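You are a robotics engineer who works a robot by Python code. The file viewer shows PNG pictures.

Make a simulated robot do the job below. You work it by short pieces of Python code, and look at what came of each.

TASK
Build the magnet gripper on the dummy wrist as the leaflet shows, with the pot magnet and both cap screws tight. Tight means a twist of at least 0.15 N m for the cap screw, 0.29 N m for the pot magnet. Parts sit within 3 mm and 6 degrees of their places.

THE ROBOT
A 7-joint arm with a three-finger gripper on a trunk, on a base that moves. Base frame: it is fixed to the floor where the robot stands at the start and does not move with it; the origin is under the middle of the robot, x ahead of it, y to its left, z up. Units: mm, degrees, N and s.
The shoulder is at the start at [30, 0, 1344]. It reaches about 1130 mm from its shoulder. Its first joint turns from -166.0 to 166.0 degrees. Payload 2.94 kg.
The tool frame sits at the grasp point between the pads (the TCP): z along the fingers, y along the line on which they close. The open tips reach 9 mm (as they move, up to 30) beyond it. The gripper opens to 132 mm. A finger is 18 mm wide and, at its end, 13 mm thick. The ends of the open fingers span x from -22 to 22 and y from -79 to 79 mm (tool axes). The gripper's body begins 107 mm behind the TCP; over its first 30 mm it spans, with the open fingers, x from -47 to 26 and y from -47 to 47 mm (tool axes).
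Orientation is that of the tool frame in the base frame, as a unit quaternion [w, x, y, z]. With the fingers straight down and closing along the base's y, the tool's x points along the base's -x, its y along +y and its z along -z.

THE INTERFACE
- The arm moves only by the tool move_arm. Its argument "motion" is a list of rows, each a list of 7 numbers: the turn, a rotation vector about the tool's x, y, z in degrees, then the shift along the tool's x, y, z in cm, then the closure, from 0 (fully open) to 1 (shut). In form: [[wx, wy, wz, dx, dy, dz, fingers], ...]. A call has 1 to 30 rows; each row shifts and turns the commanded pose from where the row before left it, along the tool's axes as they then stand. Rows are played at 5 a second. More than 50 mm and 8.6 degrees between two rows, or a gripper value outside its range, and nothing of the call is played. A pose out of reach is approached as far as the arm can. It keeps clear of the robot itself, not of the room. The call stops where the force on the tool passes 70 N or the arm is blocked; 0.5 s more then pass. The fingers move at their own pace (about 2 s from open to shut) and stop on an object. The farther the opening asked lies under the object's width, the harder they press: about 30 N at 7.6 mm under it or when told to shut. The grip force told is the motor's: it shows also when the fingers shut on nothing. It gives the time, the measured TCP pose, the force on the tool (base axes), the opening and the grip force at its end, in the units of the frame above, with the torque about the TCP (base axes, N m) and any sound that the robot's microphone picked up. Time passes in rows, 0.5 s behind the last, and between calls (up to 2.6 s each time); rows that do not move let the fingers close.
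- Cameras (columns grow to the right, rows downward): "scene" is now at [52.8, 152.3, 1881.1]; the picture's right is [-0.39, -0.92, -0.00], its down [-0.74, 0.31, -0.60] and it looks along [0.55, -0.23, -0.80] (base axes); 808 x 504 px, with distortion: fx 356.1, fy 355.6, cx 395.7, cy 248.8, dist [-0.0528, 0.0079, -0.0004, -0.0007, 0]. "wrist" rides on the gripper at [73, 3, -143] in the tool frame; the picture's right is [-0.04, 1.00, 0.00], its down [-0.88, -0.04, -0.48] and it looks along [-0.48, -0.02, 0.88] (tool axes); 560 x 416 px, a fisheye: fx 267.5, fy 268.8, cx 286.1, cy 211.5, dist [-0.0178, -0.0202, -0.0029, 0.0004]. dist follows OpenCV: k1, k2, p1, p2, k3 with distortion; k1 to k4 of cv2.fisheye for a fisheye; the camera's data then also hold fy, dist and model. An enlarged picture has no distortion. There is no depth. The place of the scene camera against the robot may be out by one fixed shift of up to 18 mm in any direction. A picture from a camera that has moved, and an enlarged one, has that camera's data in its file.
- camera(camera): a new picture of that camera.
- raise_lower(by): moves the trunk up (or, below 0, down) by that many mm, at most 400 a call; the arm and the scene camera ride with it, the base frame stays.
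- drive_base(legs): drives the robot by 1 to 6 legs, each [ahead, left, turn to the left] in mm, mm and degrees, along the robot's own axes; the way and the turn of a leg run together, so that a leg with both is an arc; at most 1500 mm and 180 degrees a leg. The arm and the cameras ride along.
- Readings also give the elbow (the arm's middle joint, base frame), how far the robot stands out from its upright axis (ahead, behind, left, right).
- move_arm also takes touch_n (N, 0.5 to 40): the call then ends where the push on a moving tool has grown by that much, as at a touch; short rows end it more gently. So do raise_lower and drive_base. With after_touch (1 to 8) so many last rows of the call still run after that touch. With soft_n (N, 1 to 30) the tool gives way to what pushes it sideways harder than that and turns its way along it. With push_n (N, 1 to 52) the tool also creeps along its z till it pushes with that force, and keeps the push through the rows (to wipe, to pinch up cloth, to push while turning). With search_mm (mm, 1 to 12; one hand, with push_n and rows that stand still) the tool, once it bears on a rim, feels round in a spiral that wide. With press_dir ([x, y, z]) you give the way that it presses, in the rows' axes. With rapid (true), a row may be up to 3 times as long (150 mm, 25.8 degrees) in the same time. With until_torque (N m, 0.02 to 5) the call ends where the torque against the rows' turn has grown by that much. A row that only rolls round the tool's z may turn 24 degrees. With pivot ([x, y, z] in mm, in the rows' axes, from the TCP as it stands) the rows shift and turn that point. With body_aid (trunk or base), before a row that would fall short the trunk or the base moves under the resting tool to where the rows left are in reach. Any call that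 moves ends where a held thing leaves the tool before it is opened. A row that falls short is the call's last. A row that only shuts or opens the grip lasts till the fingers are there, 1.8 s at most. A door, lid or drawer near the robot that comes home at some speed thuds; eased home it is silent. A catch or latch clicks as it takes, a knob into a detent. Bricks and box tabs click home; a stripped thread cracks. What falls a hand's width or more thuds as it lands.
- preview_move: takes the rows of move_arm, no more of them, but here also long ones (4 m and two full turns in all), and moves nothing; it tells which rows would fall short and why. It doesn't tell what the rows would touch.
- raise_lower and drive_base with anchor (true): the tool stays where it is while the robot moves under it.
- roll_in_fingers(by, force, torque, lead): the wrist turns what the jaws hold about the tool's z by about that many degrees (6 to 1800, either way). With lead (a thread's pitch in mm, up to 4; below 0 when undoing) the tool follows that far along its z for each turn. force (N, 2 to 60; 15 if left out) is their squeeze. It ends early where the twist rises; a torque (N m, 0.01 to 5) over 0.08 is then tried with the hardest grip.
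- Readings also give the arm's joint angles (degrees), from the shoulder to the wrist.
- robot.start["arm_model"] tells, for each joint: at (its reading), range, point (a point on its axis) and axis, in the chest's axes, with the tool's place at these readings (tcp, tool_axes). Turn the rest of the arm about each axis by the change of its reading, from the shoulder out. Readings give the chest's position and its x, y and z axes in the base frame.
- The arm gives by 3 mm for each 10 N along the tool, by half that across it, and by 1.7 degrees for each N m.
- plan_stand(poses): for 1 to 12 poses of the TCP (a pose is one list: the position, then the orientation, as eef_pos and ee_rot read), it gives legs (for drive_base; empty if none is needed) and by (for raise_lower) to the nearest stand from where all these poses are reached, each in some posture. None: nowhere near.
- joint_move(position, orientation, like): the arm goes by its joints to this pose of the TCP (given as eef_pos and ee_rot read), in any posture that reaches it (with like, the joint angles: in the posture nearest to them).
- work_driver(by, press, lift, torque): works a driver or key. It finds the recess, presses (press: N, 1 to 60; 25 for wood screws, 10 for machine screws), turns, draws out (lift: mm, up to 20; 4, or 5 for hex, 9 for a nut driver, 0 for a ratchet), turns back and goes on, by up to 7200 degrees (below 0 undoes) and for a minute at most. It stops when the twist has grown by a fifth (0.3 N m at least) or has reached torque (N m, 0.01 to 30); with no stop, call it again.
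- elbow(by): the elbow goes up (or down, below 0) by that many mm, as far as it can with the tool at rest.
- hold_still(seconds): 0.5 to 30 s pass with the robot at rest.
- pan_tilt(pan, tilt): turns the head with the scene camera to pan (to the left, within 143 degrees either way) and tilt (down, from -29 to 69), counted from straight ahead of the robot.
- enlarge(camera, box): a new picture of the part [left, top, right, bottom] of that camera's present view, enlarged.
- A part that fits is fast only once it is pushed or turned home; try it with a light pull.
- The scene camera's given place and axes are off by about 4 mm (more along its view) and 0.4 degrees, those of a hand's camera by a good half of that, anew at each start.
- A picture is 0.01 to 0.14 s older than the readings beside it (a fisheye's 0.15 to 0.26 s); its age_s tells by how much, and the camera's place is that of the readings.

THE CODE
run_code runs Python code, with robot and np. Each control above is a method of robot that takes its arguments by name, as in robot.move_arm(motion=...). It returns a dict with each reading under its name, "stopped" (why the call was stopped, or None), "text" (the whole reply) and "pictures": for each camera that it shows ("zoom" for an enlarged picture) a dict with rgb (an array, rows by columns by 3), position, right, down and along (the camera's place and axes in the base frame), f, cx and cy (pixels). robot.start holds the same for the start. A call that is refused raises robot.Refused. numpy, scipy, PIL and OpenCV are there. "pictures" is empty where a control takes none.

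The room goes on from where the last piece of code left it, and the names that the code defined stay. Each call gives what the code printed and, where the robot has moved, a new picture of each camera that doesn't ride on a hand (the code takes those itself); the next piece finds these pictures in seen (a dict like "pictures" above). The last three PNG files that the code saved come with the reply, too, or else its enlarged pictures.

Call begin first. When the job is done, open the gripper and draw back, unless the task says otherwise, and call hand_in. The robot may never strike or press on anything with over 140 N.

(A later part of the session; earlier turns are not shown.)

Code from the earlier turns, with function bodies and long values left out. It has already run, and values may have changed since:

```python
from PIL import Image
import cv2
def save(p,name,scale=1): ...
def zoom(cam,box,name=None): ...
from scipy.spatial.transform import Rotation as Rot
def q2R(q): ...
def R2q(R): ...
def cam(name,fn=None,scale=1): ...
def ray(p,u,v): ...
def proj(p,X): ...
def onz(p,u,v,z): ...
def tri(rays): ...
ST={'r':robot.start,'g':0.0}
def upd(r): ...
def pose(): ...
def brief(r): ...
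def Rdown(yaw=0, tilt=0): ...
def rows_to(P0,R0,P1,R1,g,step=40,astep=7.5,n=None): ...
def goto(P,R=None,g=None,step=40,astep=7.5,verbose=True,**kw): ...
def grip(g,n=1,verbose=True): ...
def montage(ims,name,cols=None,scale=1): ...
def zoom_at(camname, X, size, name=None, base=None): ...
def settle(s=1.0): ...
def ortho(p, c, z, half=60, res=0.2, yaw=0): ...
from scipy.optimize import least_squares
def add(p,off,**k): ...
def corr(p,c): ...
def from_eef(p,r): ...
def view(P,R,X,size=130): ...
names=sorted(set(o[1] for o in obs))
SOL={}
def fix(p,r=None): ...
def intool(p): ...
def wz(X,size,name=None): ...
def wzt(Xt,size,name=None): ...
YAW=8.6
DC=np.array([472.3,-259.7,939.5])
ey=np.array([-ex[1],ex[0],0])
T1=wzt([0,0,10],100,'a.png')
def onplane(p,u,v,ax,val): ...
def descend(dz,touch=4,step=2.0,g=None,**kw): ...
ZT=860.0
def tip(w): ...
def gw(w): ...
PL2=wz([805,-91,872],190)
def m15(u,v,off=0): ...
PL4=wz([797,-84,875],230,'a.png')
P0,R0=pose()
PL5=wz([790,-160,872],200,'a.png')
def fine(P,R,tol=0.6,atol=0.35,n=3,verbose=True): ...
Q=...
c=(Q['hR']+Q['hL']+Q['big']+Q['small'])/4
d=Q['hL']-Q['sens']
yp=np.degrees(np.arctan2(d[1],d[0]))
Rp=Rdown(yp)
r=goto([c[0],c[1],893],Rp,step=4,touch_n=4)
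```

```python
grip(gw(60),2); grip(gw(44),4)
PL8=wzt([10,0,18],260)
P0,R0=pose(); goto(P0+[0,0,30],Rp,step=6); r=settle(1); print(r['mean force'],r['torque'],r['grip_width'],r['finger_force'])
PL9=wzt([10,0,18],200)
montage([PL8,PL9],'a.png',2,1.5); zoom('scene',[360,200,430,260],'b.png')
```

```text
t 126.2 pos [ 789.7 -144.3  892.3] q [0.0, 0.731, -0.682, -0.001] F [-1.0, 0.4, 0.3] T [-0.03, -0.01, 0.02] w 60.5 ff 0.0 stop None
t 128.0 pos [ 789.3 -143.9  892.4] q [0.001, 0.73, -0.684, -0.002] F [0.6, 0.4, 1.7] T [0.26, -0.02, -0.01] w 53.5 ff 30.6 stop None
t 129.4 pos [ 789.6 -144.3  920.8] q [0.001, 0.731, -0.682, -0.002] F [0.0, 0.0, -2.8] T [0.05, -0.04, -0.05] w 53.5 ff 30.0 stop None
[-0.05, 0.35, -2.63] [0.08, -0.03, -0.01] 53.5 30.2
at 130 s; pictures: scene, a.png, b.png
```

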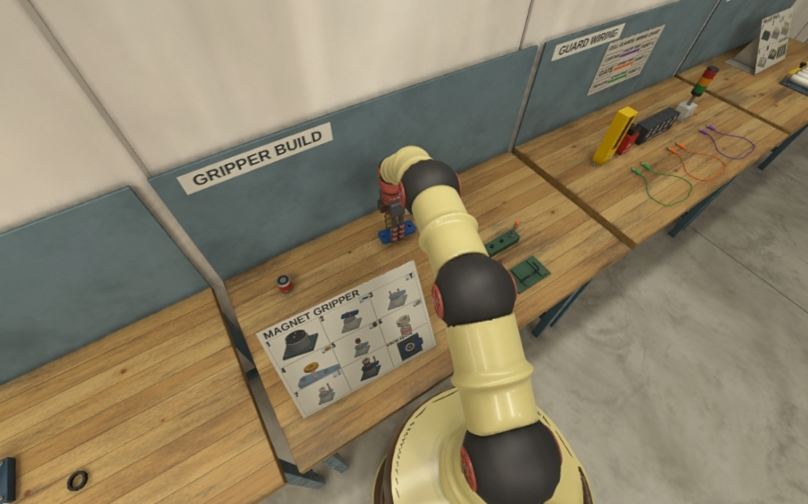

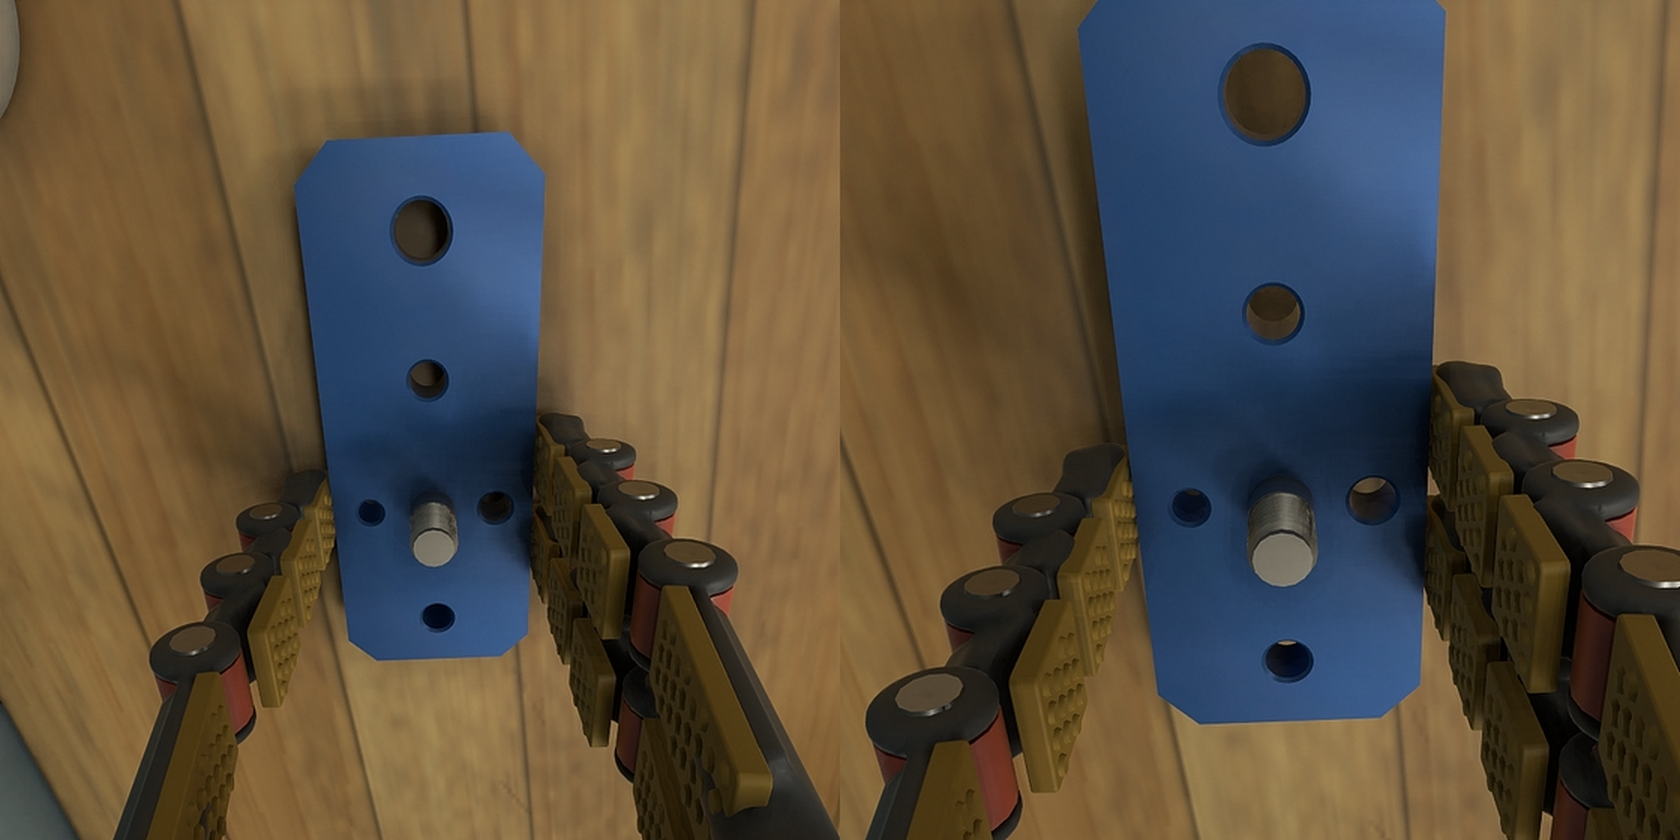

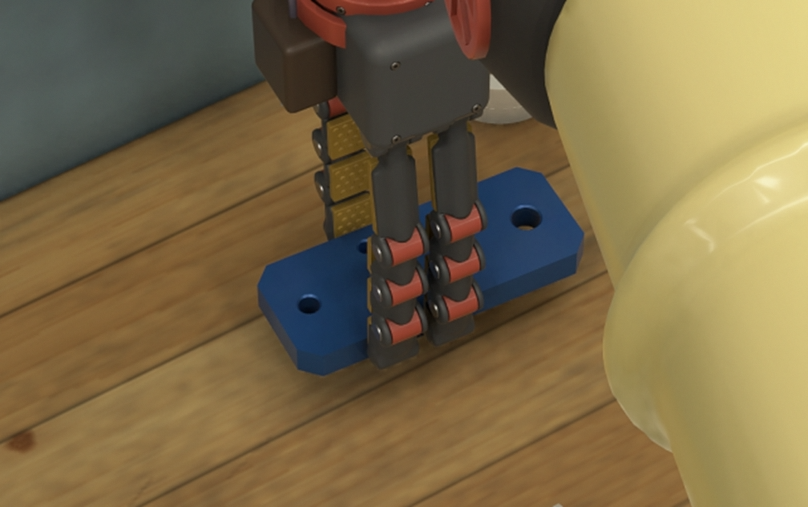

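```python
t=intool(PL9)
px=dict(sens=(1264,94),hR=(1273,314),hL=(1288,661),big=(1372,500),small=(1191,507),stud=(1282,560))
for n,uv in px.items(): print(n,onplane(t,*m15(*uv,840),2,17.6-(22.3 if n=='stud' else 0)))
PM=dict(sens=(67.3,0,0),hR=(35,0,0),hL=(-35,0,0),big=(0,17,0),small=(0,-17,0),stud=(0,0,-22.3))
def pnp(p,model,pix,x0):
    ks=list(pix)
    def f(x):
        X=Rot.from_rotvec(np.radians(x[3:])).apply([model[k] for k in ks])+x[:3]
        return (proj(p,X)-np.array([pix[k] for k in ks])).ravel()
    s=least_squares(f,x0); return s.x,np.abs(s.fun).max()
PH,e=pnp(t,PM,{k:m15(*v,840) for k,v in px.items()},[0,0,17,0,0,0]); print(PH,e)
ST['load']=2.7
goto([780,-260,1030],Rdown(YAW+90),step=30,verbose=False)
goto([DC[0],DC[1],1030],Rdown(YAW+90),step=30); settle(1)
w=cam('wrist','a.png',1.5)
```

```text
sens [68.24 -0.12 17.6 ]
hR [35.38 -0.17 17.6 ]
hL [-33.87  -0.13  17.6 ]
big [ 0.78 16.47 17.6 ]
small [  0.8  -16.71  17.6 ]
stud [ 0.93 -0.2  -4.7 ]
[ 0.69 -0.14 18.01 -0.18  0.29  0.  ] 1.459732165820526
t 136.1 pos [ 473.2 -258.5 1029.1] q [0.0, 0.757, -0.654, 0.0] F [0.1, -0.4, -2.9] T [0.04, -0.01, 0.03] w 53.5 ff 30.2 stop None
at 137 s; pictures: scene, a.png
```

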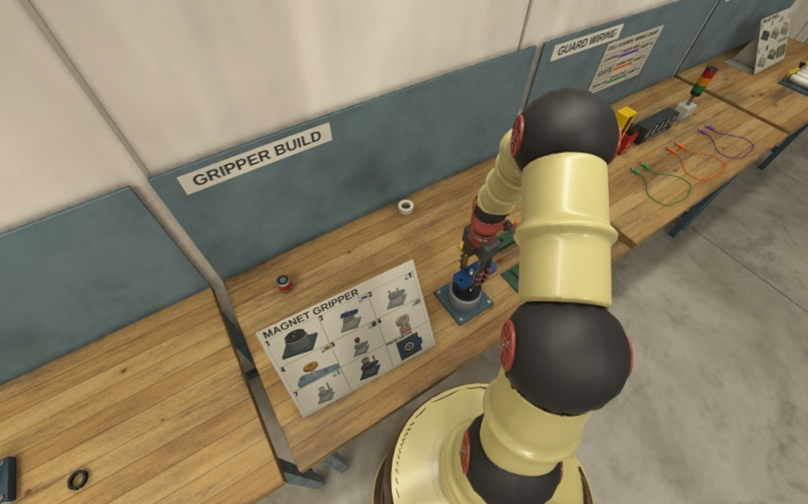

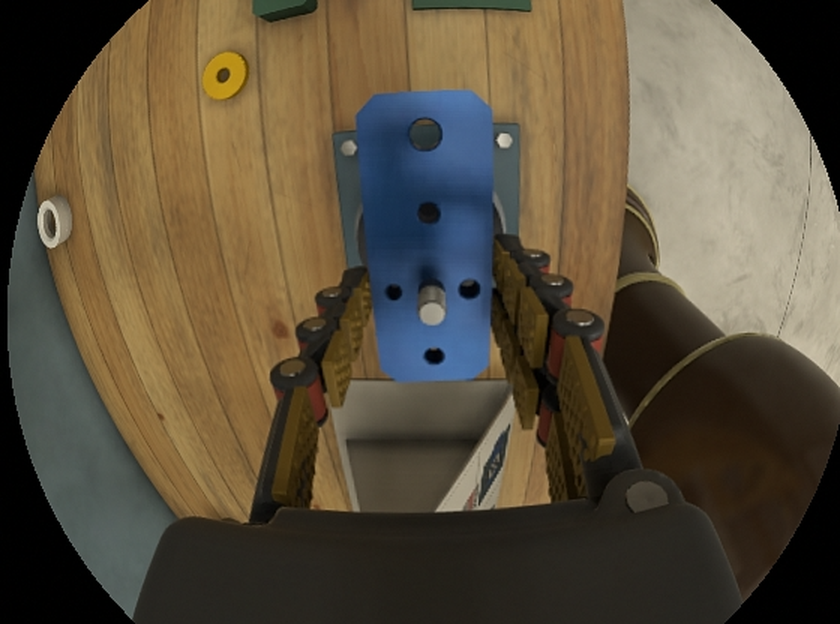

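```python
Rp=Rdown(YAW+90); Pt=DC-Rp@np.array([0.75,-0.15,0]); Pt[2]=985
goto(Pt,Rp,step=10,touch_n=4); fine(Pt,Rp,tol=0.5,n=4)
GEO={n:(a+b)/2 for n,a,b in zip(names,SOL['cam'].x[6:30].reshape(-1,3),SOL['eef'].x[6:30].reshape(-1,3))}
def mark(p,pts,name=None,scale=1.5,col=(255,0,0)):
    im=cv2.resize(p['rgb'],None,fx=scale,fy=scale,interpolation=cv2.INTER_CUBIC)
    for uv in proj(p,pts):
        u,v=(uv+.5)*scale-.5
        if abs(u)<5000 and abs(v)<5000: cv2.circle(im,(int(round(u*16)),int(round(v*16))),24,col,-1,cv2.LINE_AA,4)
    if name: Image.fromarray(im).save(name)
    return im
def circ(c,r,n=24,R=np.eye(3)):
    a=np.linspace(0,2*np.pi,n,endpoint=False); return np.array(c)+(R@np.stack([r*np.cos(a),r*np.sin(a),0*a])).T
z=wzt([25,0,30],200); mark(z,np.vstack([list(GEO.values()),circ(DC,46)]),'a.png',2)
zoom('scene',[435,260,505,320],'b.png')
```

```text
t 139.9 pos [ 470.8 -257.8  983.6] q [0.001, 0.76, -0.65, -0.002] F [-0.5, -0.1, -1.6] T [0.04, -0.01, -0.02] w 53.5 ff 29.9 stop None
at [ 472.7 -259.2  986.1] err [ 0.66 -0.22  1.1 ] aerr [ 0.34 -0.14 -0.25] F [-0.16, -0.09, -2.8]
at 145 s; pictures: scene, a.png, b.png
```

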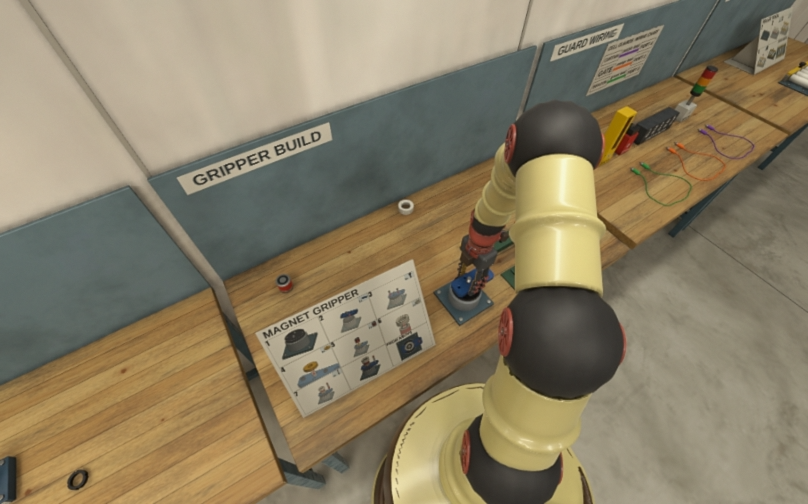

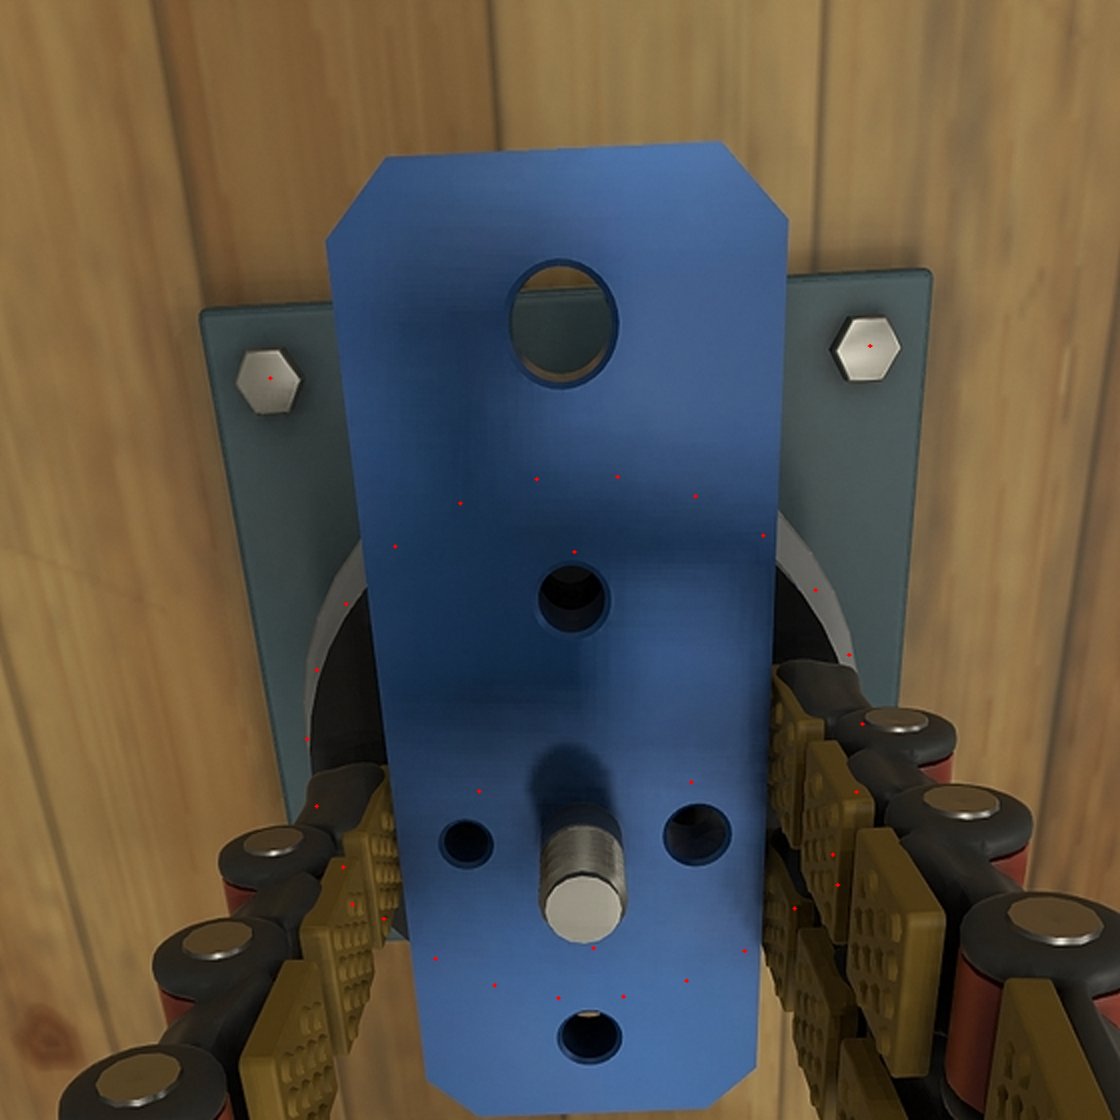

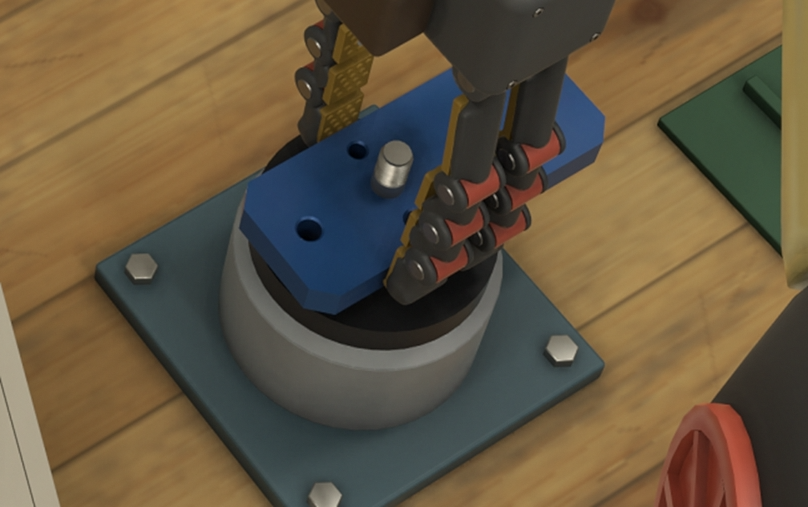

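```python
r=descend(18,touch=5,step=1.0); r=settle(0.6); print(r['eef_pos'],r['mean force'],r['torque'])
```

```text
t 148.2 pos [ 471.6 -260.2  972.8] q [-0.004, 0.757, -0.653, -0.002] F [-0.2, 3.2, -2.4] T [0.11, 0.03, 0.02] w 53.5 ff 30.0 stop stopped in row 14: the force on the tool changed by as much as was asked; the commanded pose now lies on the row's line, as far along as the tool got
[471.6, -260.2, 972.8] [-0.07, 3.14, -1.43] [0.1, 0.03, 0.0]
at 149 s; pictures: scene
```

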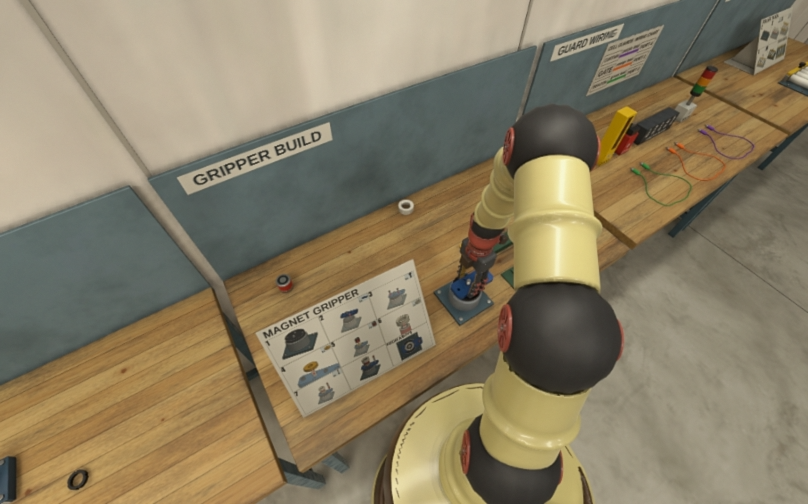

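```python
def shift(d,touch=None,n=1,g=None,**kw):
    P0,R0=pose(); g=ST['g'] if g is None else g; ST['g']=g
    row=[0,0,0,*map(float,R0.T@np.array(d,float)/10/n),g]
    if touch: kw['touch_n']=touch
    r=upd(robot.move_arm(motion=[row]*n,**kw)); brief(r); return r
shift([0,0.6,0]); r=descend(6,touch=10,step=0.7); r=settle(0.6); print(r['eef_pos'],r['mean force'],r['torque'])
zoom('scene',[435,260,505,320],'b.png')
```

```text
t 149.4 pos [ 472.  -260.1  973.2] q [-0.004, 0.757, -0.653, -0.002] F [-0.1, 0.4, -1.6] T [0.0, -0.02, 0.01] w 53.5 ff 30.3 stop None
t 151.4 pos [ 473.2 -259.1  973.7] q [-0.001, 0.757, -0.653, -0.001] F [-1.4, 2.0, -0.1] T [-0.04, 0.1, -0.01] w 53.5 ff 29.8 stop stopped in row 8: the force on the tool changed by as much as was asked; the commanded pose now lies on the row's line, as far along as the tool got
[473.2, -259.1, 973.7] [-1.18, 1.72, 0.16] [-0.01, 0.11, 0.03]
at 152 s; pictures: scene, b.png
```

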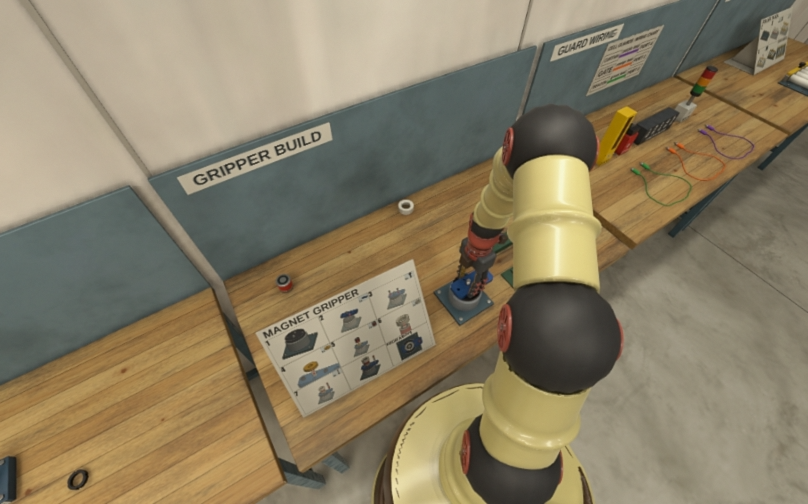

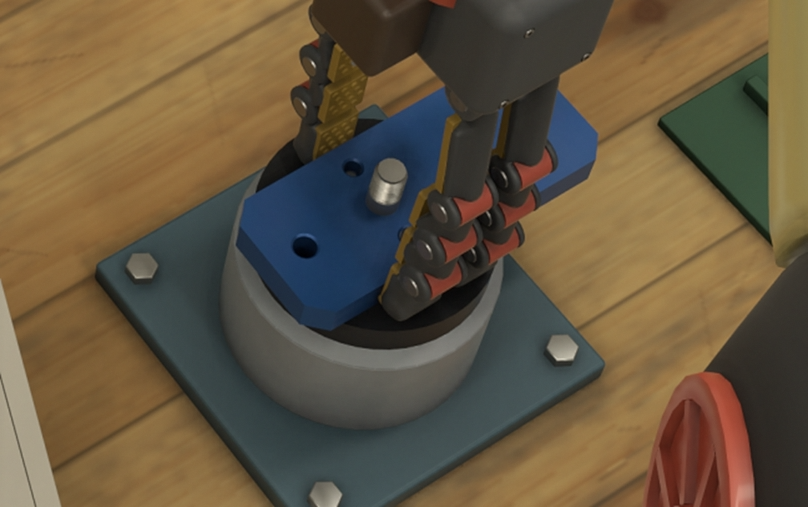

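```python
r=upd(robot.move_arm(motion=[[0,0,0,0,0,0,ST['g']]]*10,push_n=18)); print(r['text'])
z=wzt([10,0,18],200); t=intool(z); P0,R0=pose()
PMX=lambda x: Rot.from_rotvec(np.radians(x[3:])).apply(list(PM.values()))+x[:3]
mark(t,PMX(PH),'a.png',1.5)
```

```text
time_s: 154.2
eef_pos: [473.3, -259.1, 973.5]
ee_rot: [0.001, 0.757, -0.654, -0.002]
force: [-4.2, 4.0, 13.9]
mean force: [-4.03, 3.56, 13.58]
torque: [0.05, 0.3, 0.11]
grip_width: 53.5
finger_force: 30.2
joint angles: [30.6, 24.5, 40.3, 92.2, 0.3, 23.1, -129.2]
elbow: [299.2, -161.7, 1608.9]
joints allow a turn about the tool's z of: [300.0, -40.0]
trunk travel left (down, up): [-410.0, 130.0]
robot x, y, heading: [5.0, -2.6, -0.1]
stands out: [538.0, 270.0, 274.0, 355.0]
chest position: [3.3, -1.4, 1345.5]
chest axes: [[1.0, 0.0, -0.0023], [0.0, 1.0, 0.0001], [0.0023, -0.0001, 1.0]]
head pan, tilt: [-22.8, 53.3]
at 154 s; pictures: scene, a.png
```

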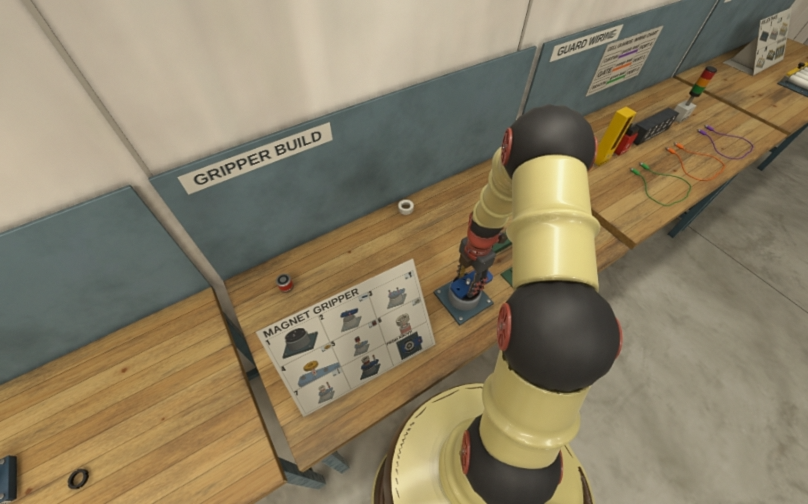

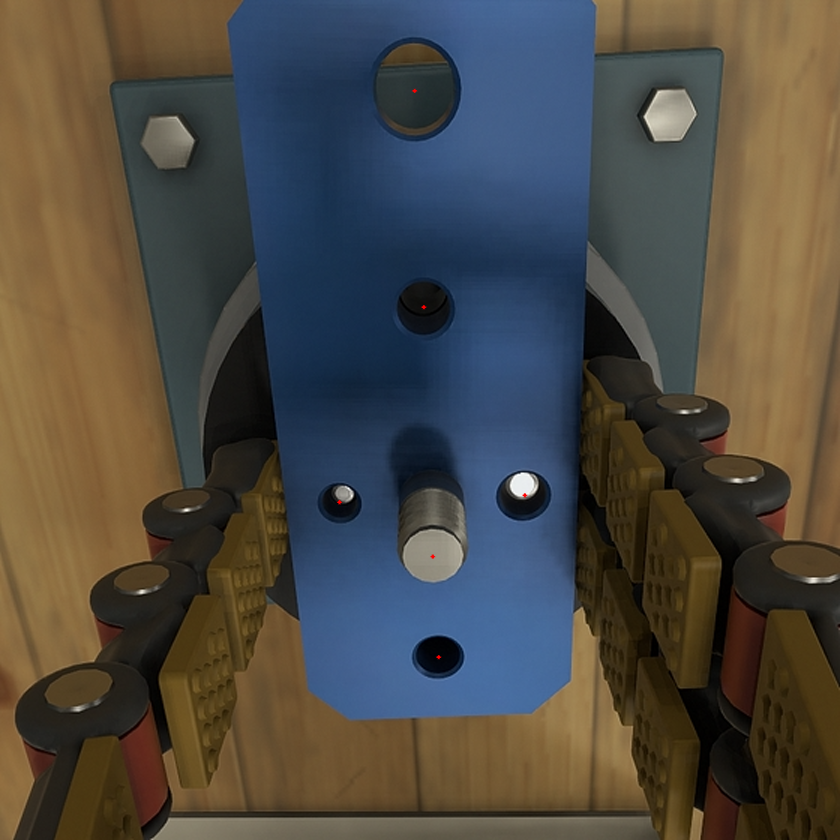

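```python
shift([0,0,4.5]); grip(gw(78),2); ST['load']=0
P0,R0=pose(); goto(P0+[0,0,45],Rp,step=10); settle(1)
V1=wz(DC+[0,-15,15],190)
goto([620,-490,1040],Rdown(YAW+90),g=gw(60)); settle(1)
V2=wz([630,-490,890],160)
goto([620,-490,1040],Rdown(YAW)); settle(1)
V3=wz([630,-490,890],160)
montage([V1,V2,V3],'a.png',3,1.0)
```

```text
t 154.7 pos [ 473.3 -259.1  973.5] q [0.001, 0.757, -0.654, -0.002] F [-3.1, 2.9, 4.9] T [-0.1, 0.25, -0.03] w 53.5 ff 30.4 stop None
t 156.8 pos [ 471.2 -260.   973. ] q [-0.002, 0.757, -0.653, -0.004] F [-0.2, 0.1, -0.6] T [0.0, 0.0, 0.01] w 77.7 ff 0.1 stop None
t 158.7 pos [ 471.5 -261.7 1016.1] q [-0.001, 0.759, -0.651, 0.003] F [-0.2, -0.2, -0.4] T [-0.02, 0.02, 0.03] w 77.7 ff 0.0 stop None
t 162.3 pos [ 621.4 -489.1 1036.7] q [-0.001, 0.759, -0.651, 0.002] F [0.3, -0.3, 0.7] T [-0.03, 0.0, 0.04] w 59.3 ff 0.0 stop None
t 166.5 pos [ 621.2 -490.4 1041.4] q [-0.002, -0.073, 0.997, 0.001] F [-0.4, -0.3, 0.2] T [0.02, -0.02, 0.01] w 59.3 ff 0.0 stop None
at 167 s; pictures: scene, a.png
```

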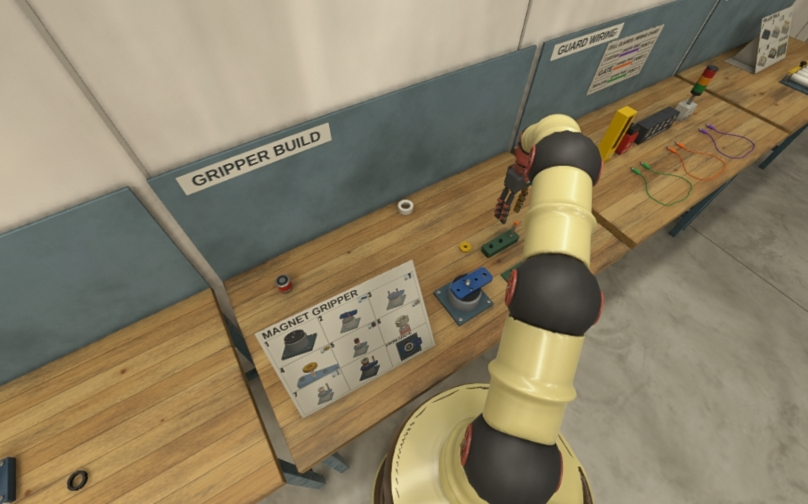

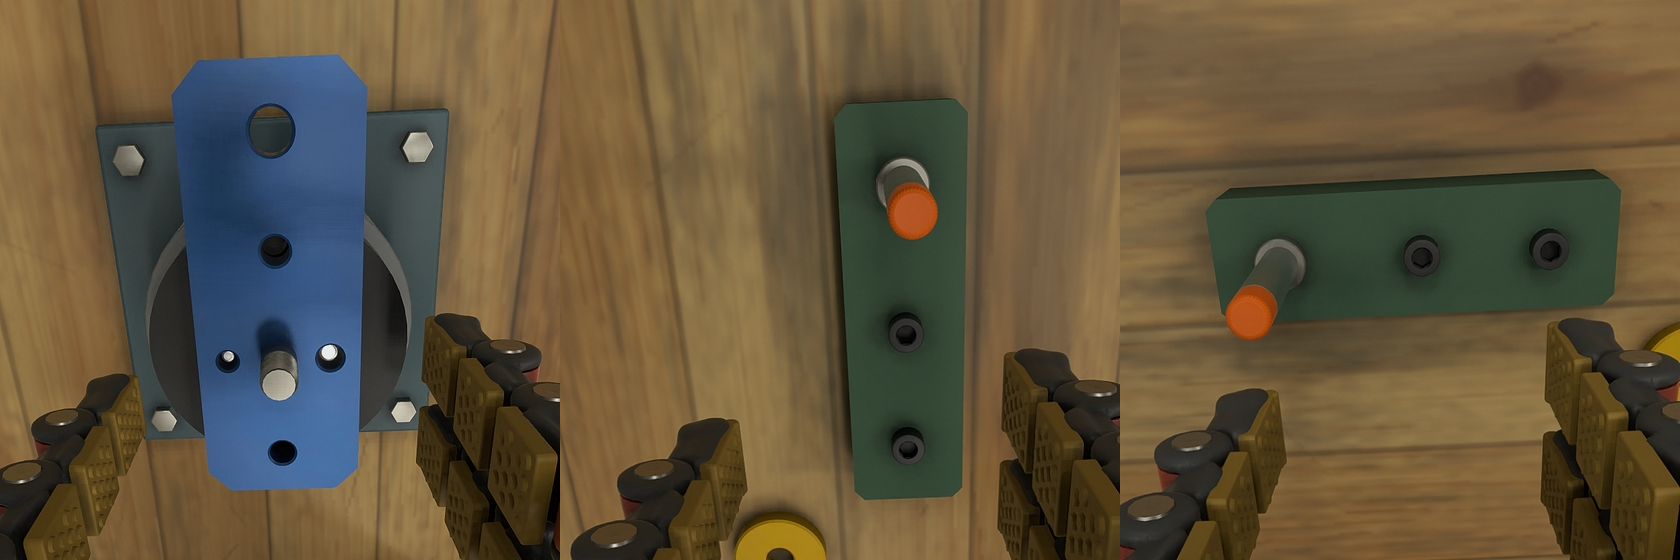

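```python
A=dict(s1=(907,449),s2=(906,335),sens=(912,214),c1=(836,119),c2=(968,113),c3=(962,487),c4=(857,491),col=(903,183))
B=dict(s1=(1550,252),s2=(1422,259),sens=(1249,316),c1=(1236,322),c2=(1226,189),c3=(1604,177),c4=(1601,304),col=(1280,266))
SP={}
for n in A:
    SP[n],e=tri([ray(V2,A[n][0]-560,A[n][1]),ray(V3,B[n][0]-1120,B[n][1])]); print(n,SP[n],e)
pix=dict(sens=(271,130),hR=(275,251),hL=(283,452),big=(330,357),small=(228,361),stud=(279,385))
for n,uv in pix.items(): print(n,onz(V1,*uv,955+(22.3 if n=='stud' else 0)))
print(onz(V1,128,160,877),onz(V1,417,147,877),GEO['C'],GEO['A'])
# sizes
print('head dia',np.linalg.norm(onz(V3,1531-1120,252,SP['s1'][2])-onz(V3,1569-1120,252,SP['s1'][2])), 'sens dia',np.linalg.norm(onz(V2,887-560,212,SP['sens'][2])-onz(V2,937-560,212,SP['sens'][2])))
```

```text
s1 [ 602.05 -441.34  892.09] [0.13, 0.13]
s2 [ 608.62 -486.21  893.27] [0.35, 0.35]
sens [ 616.   -535.83  957.31] [0.1, 0.1]
c1 [ 640.7  -553.02  884.16] [0.52, 0.52]
c2 [ 595.76 -559.38  869.65] [0.51, 0.51]
c3 [ 576.63 -425.99  887.72] [0.68, 0.68]
c4 [ 619.56 -418.24  887.01] [0.34, 0.34]
col [ 616.44 -536.41  891.  ] [0.67, 0.67]
sens [ 482.07 -327.56  955.  ]
hR [ 477.37 -294.87  955.  ]
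hL [ 467.04 -226.35  955.  ]
big [ 455.76 -263.18  955.  ]
small [ 488.92 -258.09  955.  ]
stud [ 472.31 -260.62  977.3 ]
[ 537.55 -307.9   877.  ] [ 425.28 -325.01  877.  ] [ 537.18 -307.37  876.82] [ 424.69 -324.45  876.6 ]
head dia 13.415811090856012 sens dia 13.16233763575452
at 167 s; pictures: none, as the robot has not moved
```

```python
t=intool(T1)
for uv in [(108,310),(245,310),(175,288),(70,435),(150,410),(186,215),(183,265)]: print('single',uv,onplane(t,*uv,0,9))
for uv in [(472,190),(326,185),(399,163),(515,300),(390,110)]: print('pair',uv,onplane(t,*uv,0,22))
Rp=Rdown(YAW+90); s1=SP['s1']
goto([s1[0],s1[1],1030],Rp,g=gw(26),verbose=False); goto([s1[0],s1[1],935],Rp,step=20); fine([s1[0],s1[1],935],Rp)
z=wz(s1,90); mark(z,np.vstack([circ(s1*[1,1,0]+[0,0,893],6.5)]),'a.png',1.5)
```

```text
single (108, 310) [  9.   -19.23  -5.13]
single (245, 310) [ 9.   -4.71 -6.43]
single (175, 288) [  9.   -12.43  -0.24]
single (70, 435) [  9.   -20.01 -30.98]
single (150, 410) [  9.   -13.11 -26.96]
single (186, 215) [  9.   -12.39  20.83]
single (183, 265) [  9.   -11.91   5.86]
pair (472, 190) [22.   18.55 -8.11]
pair (326, 185) [22.    4.16 -5.1 ]
pair (399, 163) [22.   11.96  0.43]
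pair (515, 300) [ 22.    19.09 -33.65]
pair (390, 110) [22.   12.25 18.12]
t 172.5 pos [ 603.5 -443.9  935.4] q [0.003, 0.758, -0.652, 0.002] F [-0.3, 0.7, 0.4] T [-0.05, 0.03, 0.02] w 25.7 ff 0.0 stop None
at [ 601.9 -441.8  934.7] err [-0.15 -0.46 -0.3 ] aerr [ 0.17 -0.15 -0.  ] F [-0.05, 0.06, -0.2]
at 175 s; pictures: scene, a.png
```

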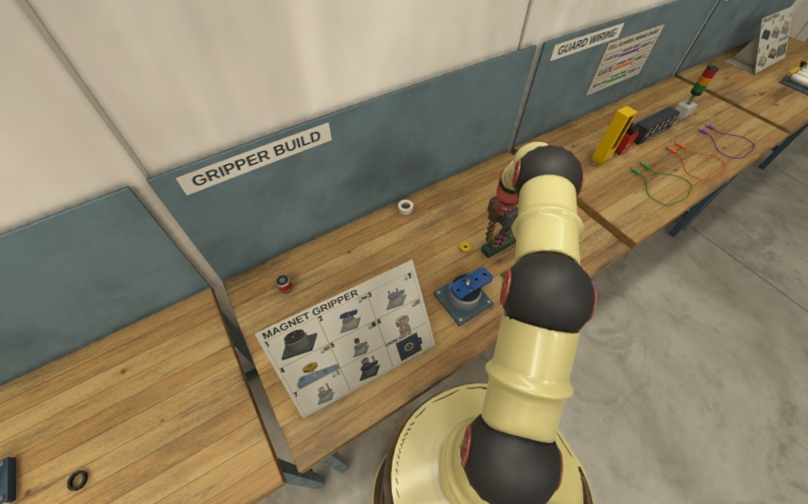

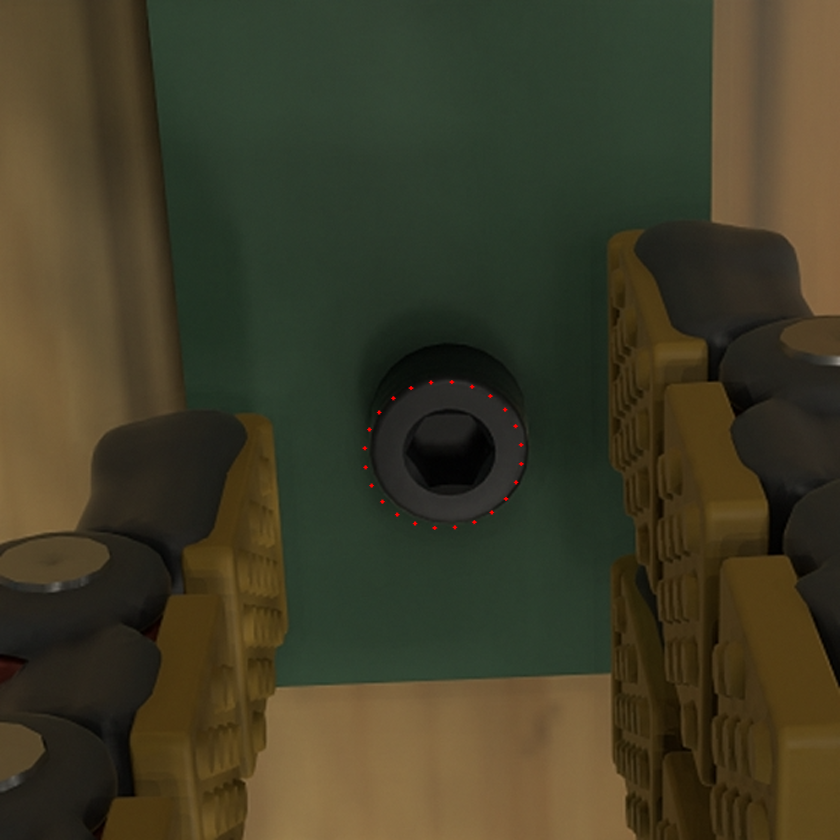

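```python
s1=onz(z,449/1.5-.17,451/1.5-.17,893); print(s1)
goto([s1[0],s1[1],920],Rp,step=5,touch_n=4); fine([s1[0],s1[1],920],Rp,n=2)
r=descend(10,touch=3,step=0.8)
z=wzt([0,0,20],90,'a.png')
```

```text
[ 601.58 -441.8   893.  ]
t 176.3 pos [ 601.8 -440.6  921.1] q [0.003, 0.758, -0.652, 0.001] F [0.0, -0.6, -0.4] T [0.0, 0.01, 0.0] w 25.7 ff 0.1 stop None
at [ 601.4 -441.5  920. ] err [-0.18  0.3   0.  ] aerr [ 0.07  0.09 -0.  ] F [0.08, -0.03, -0.1]
t 179.8 pos [ 599.9 -443.2  917. ] q [0.0, 0.758, -0.652, -0.001] F [0.3, 0.4, 0.8] T [0.05, 0.04, -0.01] w 25.7 ff 0.1 stop stopped in row 6: the force on the tool changed by as much as was asked; the commanded pose now lies on the row's line, as far along as the tool got
at 180 s; pictures: scene, a.png
```

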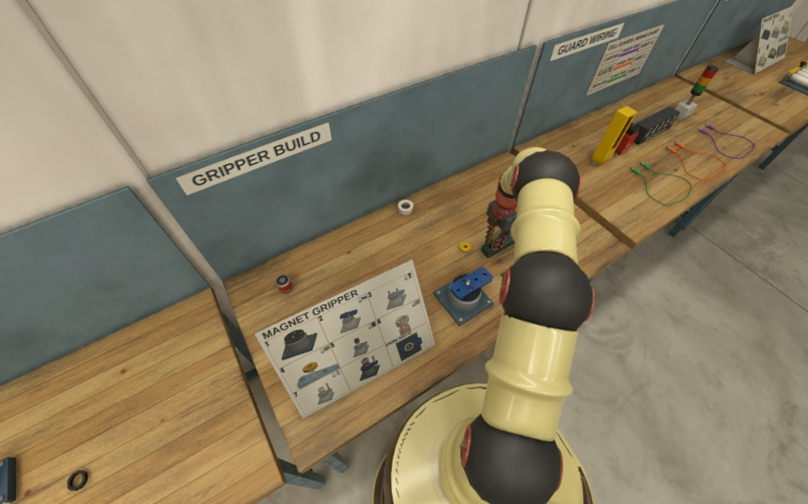

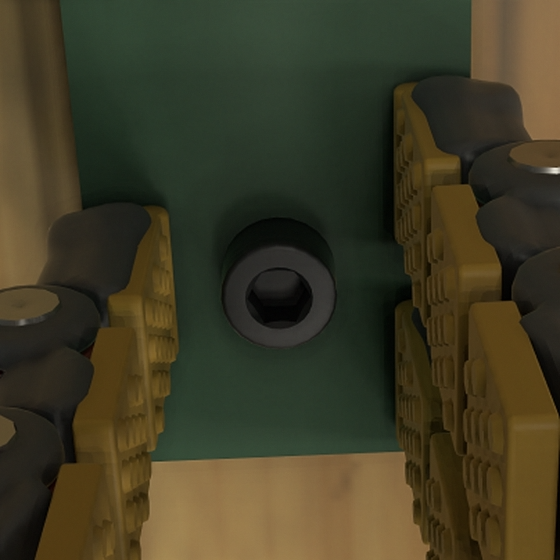

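```python
t=intool(z)
for zz in [21,22,23,24]: print(zz,onplane(t,279,299,2,zz), np.linalg.norm(onplane(t,222,299,2,zz)-onplane(t,336,299,2,zz)))
print('pair inner corner',onplane(t,396,86,0,22),onplane(t,396,303,0,-4),onplane(t,396,238,0,4),'single',onplane(t,170,210,0,9))
```

```text
21 [ 0.4  -0.75 21.  ] 12.702473608586752
22 [-0.05 -0.76 22.  ] 12.779887503768792
23 [-0.5  -0.77 23.  ] 12.857301398950833
24 [-0.96 -0.78 24.  ] 12.934715294132872
pair inner corner [22.   12.9  28.05] [-4.   12.77 28.31] [ 4.   12.84 28.65] single [  9.   -12.64  27.37]
at 180 s; pictures: none, as the robot has not moved
```

```python
def tshift(d,n=1,**kw):
    P0,R0=pose(); return shift(R0@np.array(d,float),n=n,**kw)
tshift([0,-1.0,0]); grip(gw(16),1); grip(1.0,3); r=settle(0.5); print(r['mean force'])
z1=wzt([0,0,20],90)
P0,R0=pose(); r=goto(P0+[0,0,35],R0,step=3,touch_n=8); settle(0.6)
z2=wzt([0,0,30],90); montage([z1,z2],'a.png',2,1.4)
zoom('scene',[470,205,530,260],'b.png')
```

```text
t 180.1 pos [ 600.2 -443.3  917. ] q [0.0, 0.758, -0.653, -0.001] F [0.2, -0.3, 0.1] T [-0.04, 0.03, -0.04] w 25.7 ff 0.2 stop None
t 180.9 pos [ 601.1 -442.3  917.8] q [0.0, 0.758, -0.652, -0.003] F [-0.6, -0.4, -0.2] T [0.0, 0.02, -0.01] w 15.7 ff 0.4 stop None
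t 182.3 pos [ 603.7 -441.4  915.7] q [-0.001, 0.758, -0.653, -0.001] F [0.2, 0.2, 0.8] T [0.0, 0.0, -0.01] w 10.6 ff 30.6 stop None
[-0.03, 0.09, 0.82]
t 185.6 pos [ 602.8 -443.3  953.5] q [-0.001, 0.758, -0.653, -0.001] F [0.8, 0.2, 0.0] T [0.03, 0.02, -0.01] w 10.6 ff 30.1 stop None
at 186 s; pictures: scene, a.png, b.png
```

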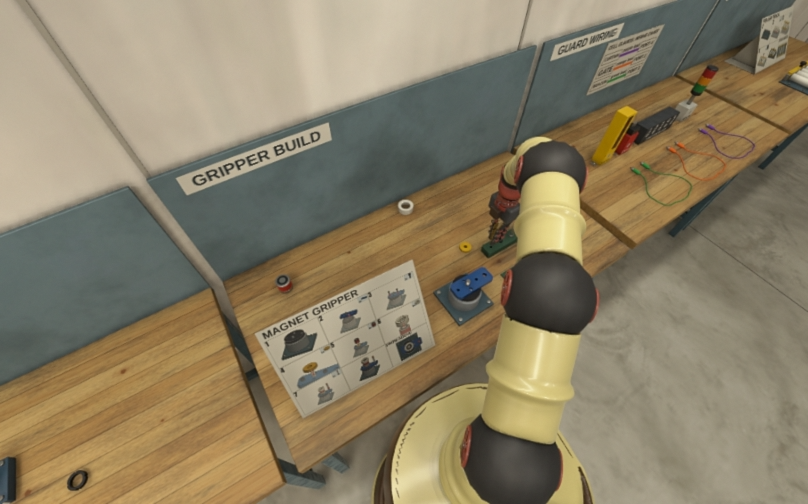

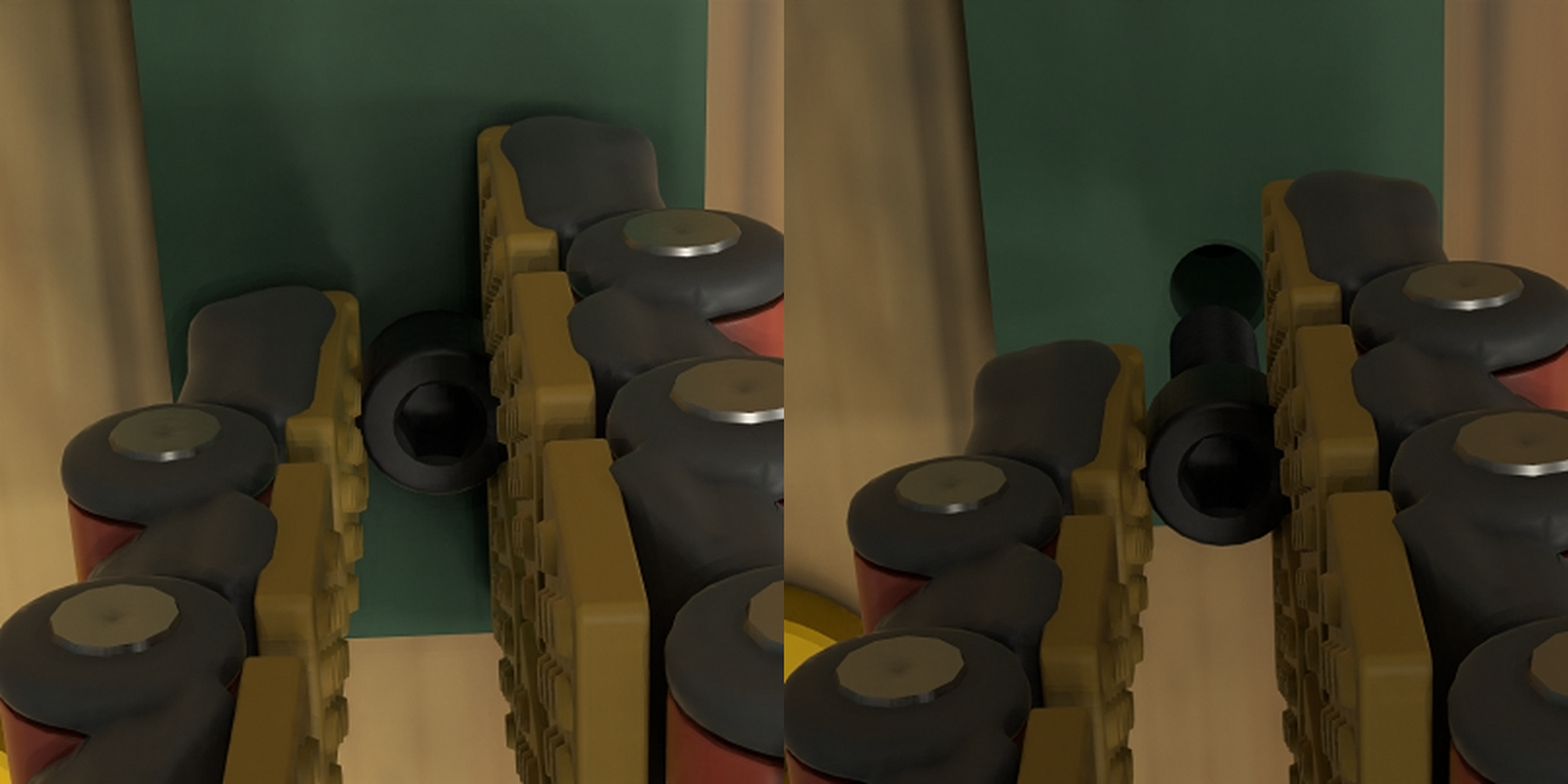

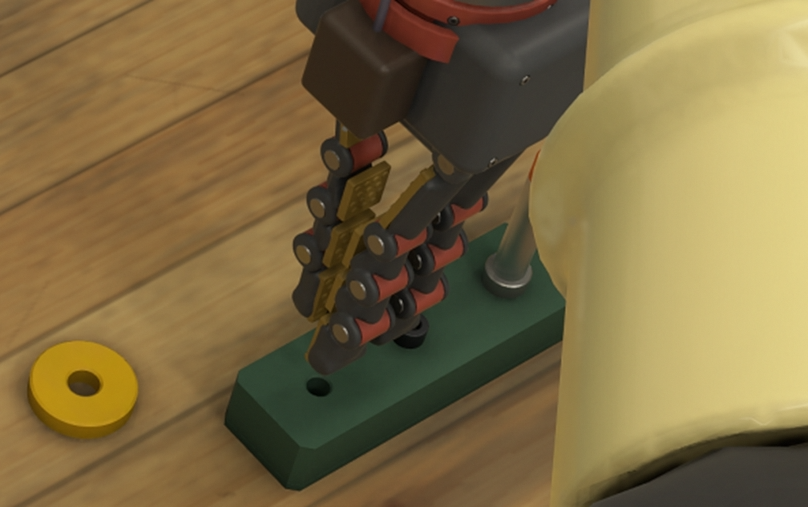

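```python
t=intool(z2); f=lambda u,v:((u+.5-784)/1.4-.5,(v+.5)/1.4-.5)
for zz in [20,21,22]: print('head',onplane(t,*f(1222,474),2,zz))
print('tip',onplane(t,*f(1213,305),0,3.6),onplane(t,*f(1170,350),2,44),onplane(t,*f(1258,350),2,44))
HL=DC+35*ey; HR=DC-35*ey; ZP=955.5; HL[2]=HR[2]=ZP
goto([602,-443,1040],Rp,verbose=False)
Rs=Rdown(YAW+90)
goto([HL[0],HL[1],1045],Rs,step=30,verbose=False); goto([HL[0],HL[1],1016],Rs,step=8,touch_n=3); fine([HL[0],HL[1],1016],Rs,n=2)
z=wzt([0,0,45],90); mark(z,circ(HL,4.9),'a.png',1.5)
zoom('scene',[435,255,495,305],'b.png')
```

```text
head [ 0.55  0.84 20.  ]
head [ 0.1   0.84 21.  ]
head [-0.36  0.83 22.  ]
tip [ 3.6   0.54 50.37] [ 1.9 -3.4 44. ] [ 1.56  4.39 44.  ]
t 191.0 pos [ 465.6 -224.  1018.3] q [0.004, 0.758, -0.653, 0.002] F [-0.5, -0.7, -1.8] T [0.01, 0.0, 0.0] w 10.6 ff 29.8 stop None
at [ 467.1 -224.3 1014.4] err [ 0.03  0.79 -1.6 ] aerr [ 0.24  0.1  -0.32] F [-0.39, -0.12, 0.04]
at 194 s; pictures: scene, a.png, b.png
```

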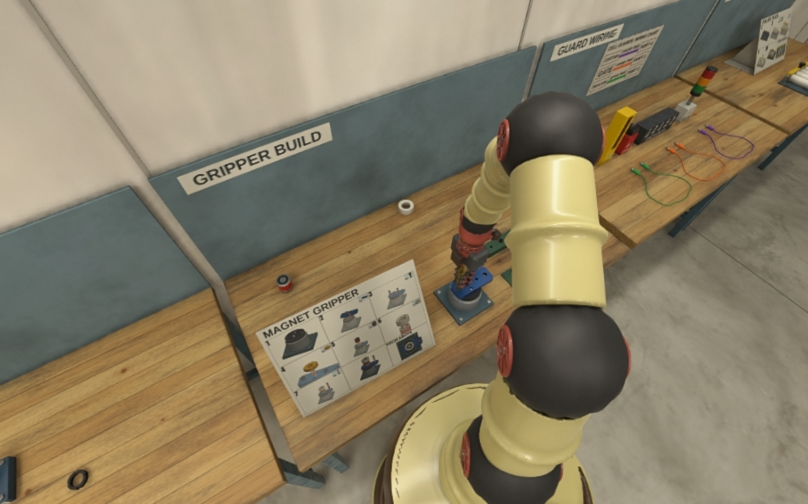

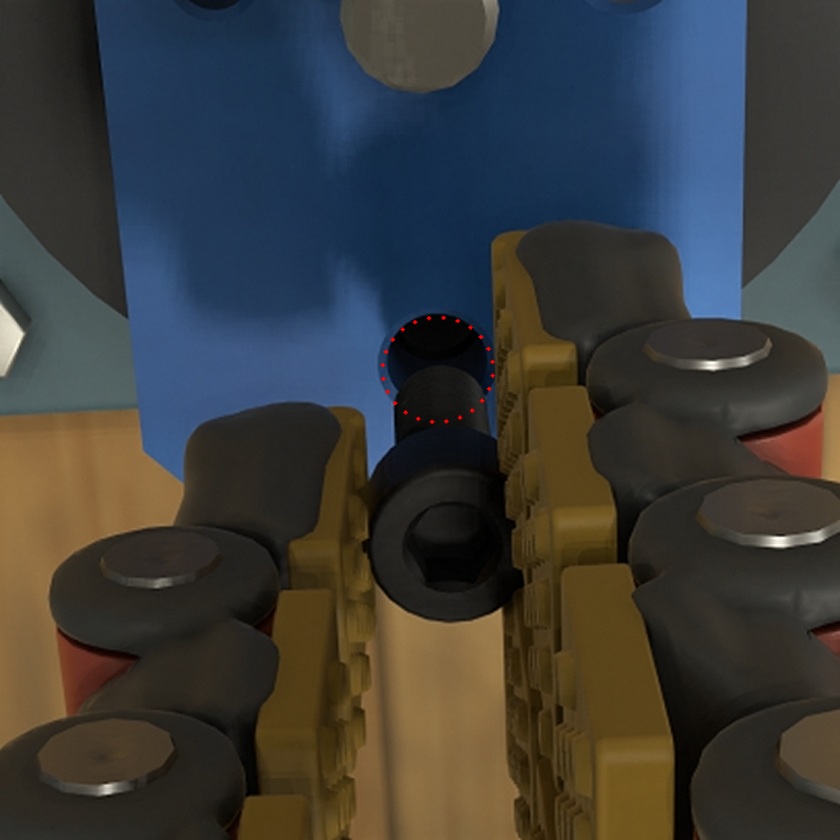

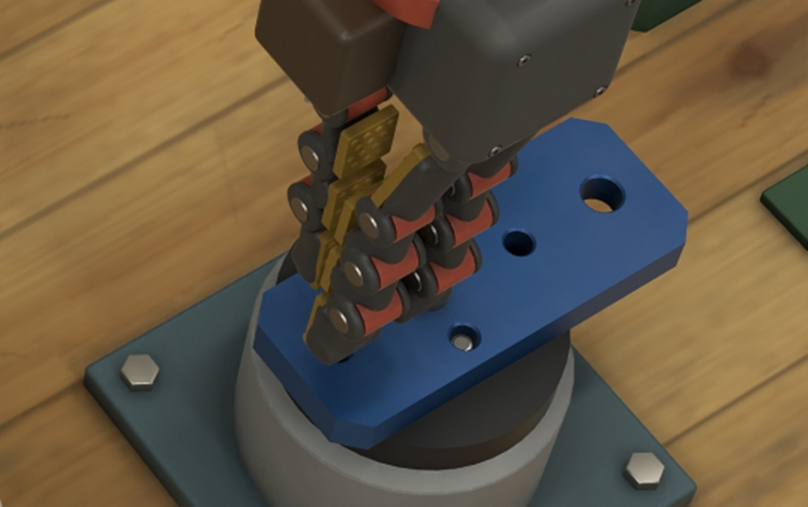

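```python
t=intool(z); P0,R0=pose(); h=onplane(t,*m15(436,368),2,P0[2]-ZP); print(h)
tshift([h[0]-0.0,h[1]-0.6,4],n=2)
z=wzt([0,0,45],90); mark(z,circ(HL,4.9),'a.png',1.5)
```

```text
[ 0.19  0.16 58.9 ]
t 194.4 pos [ 467.8 -225.1 1010.7] q [0.0, 0.756, -0.654, -0.002] F [-0.4, -0.3, -0.6] T [0.02, 0.01, -0.03] w 10.6 ff 30.0 stop None
at 194 s; pictures: scene, a.png
```

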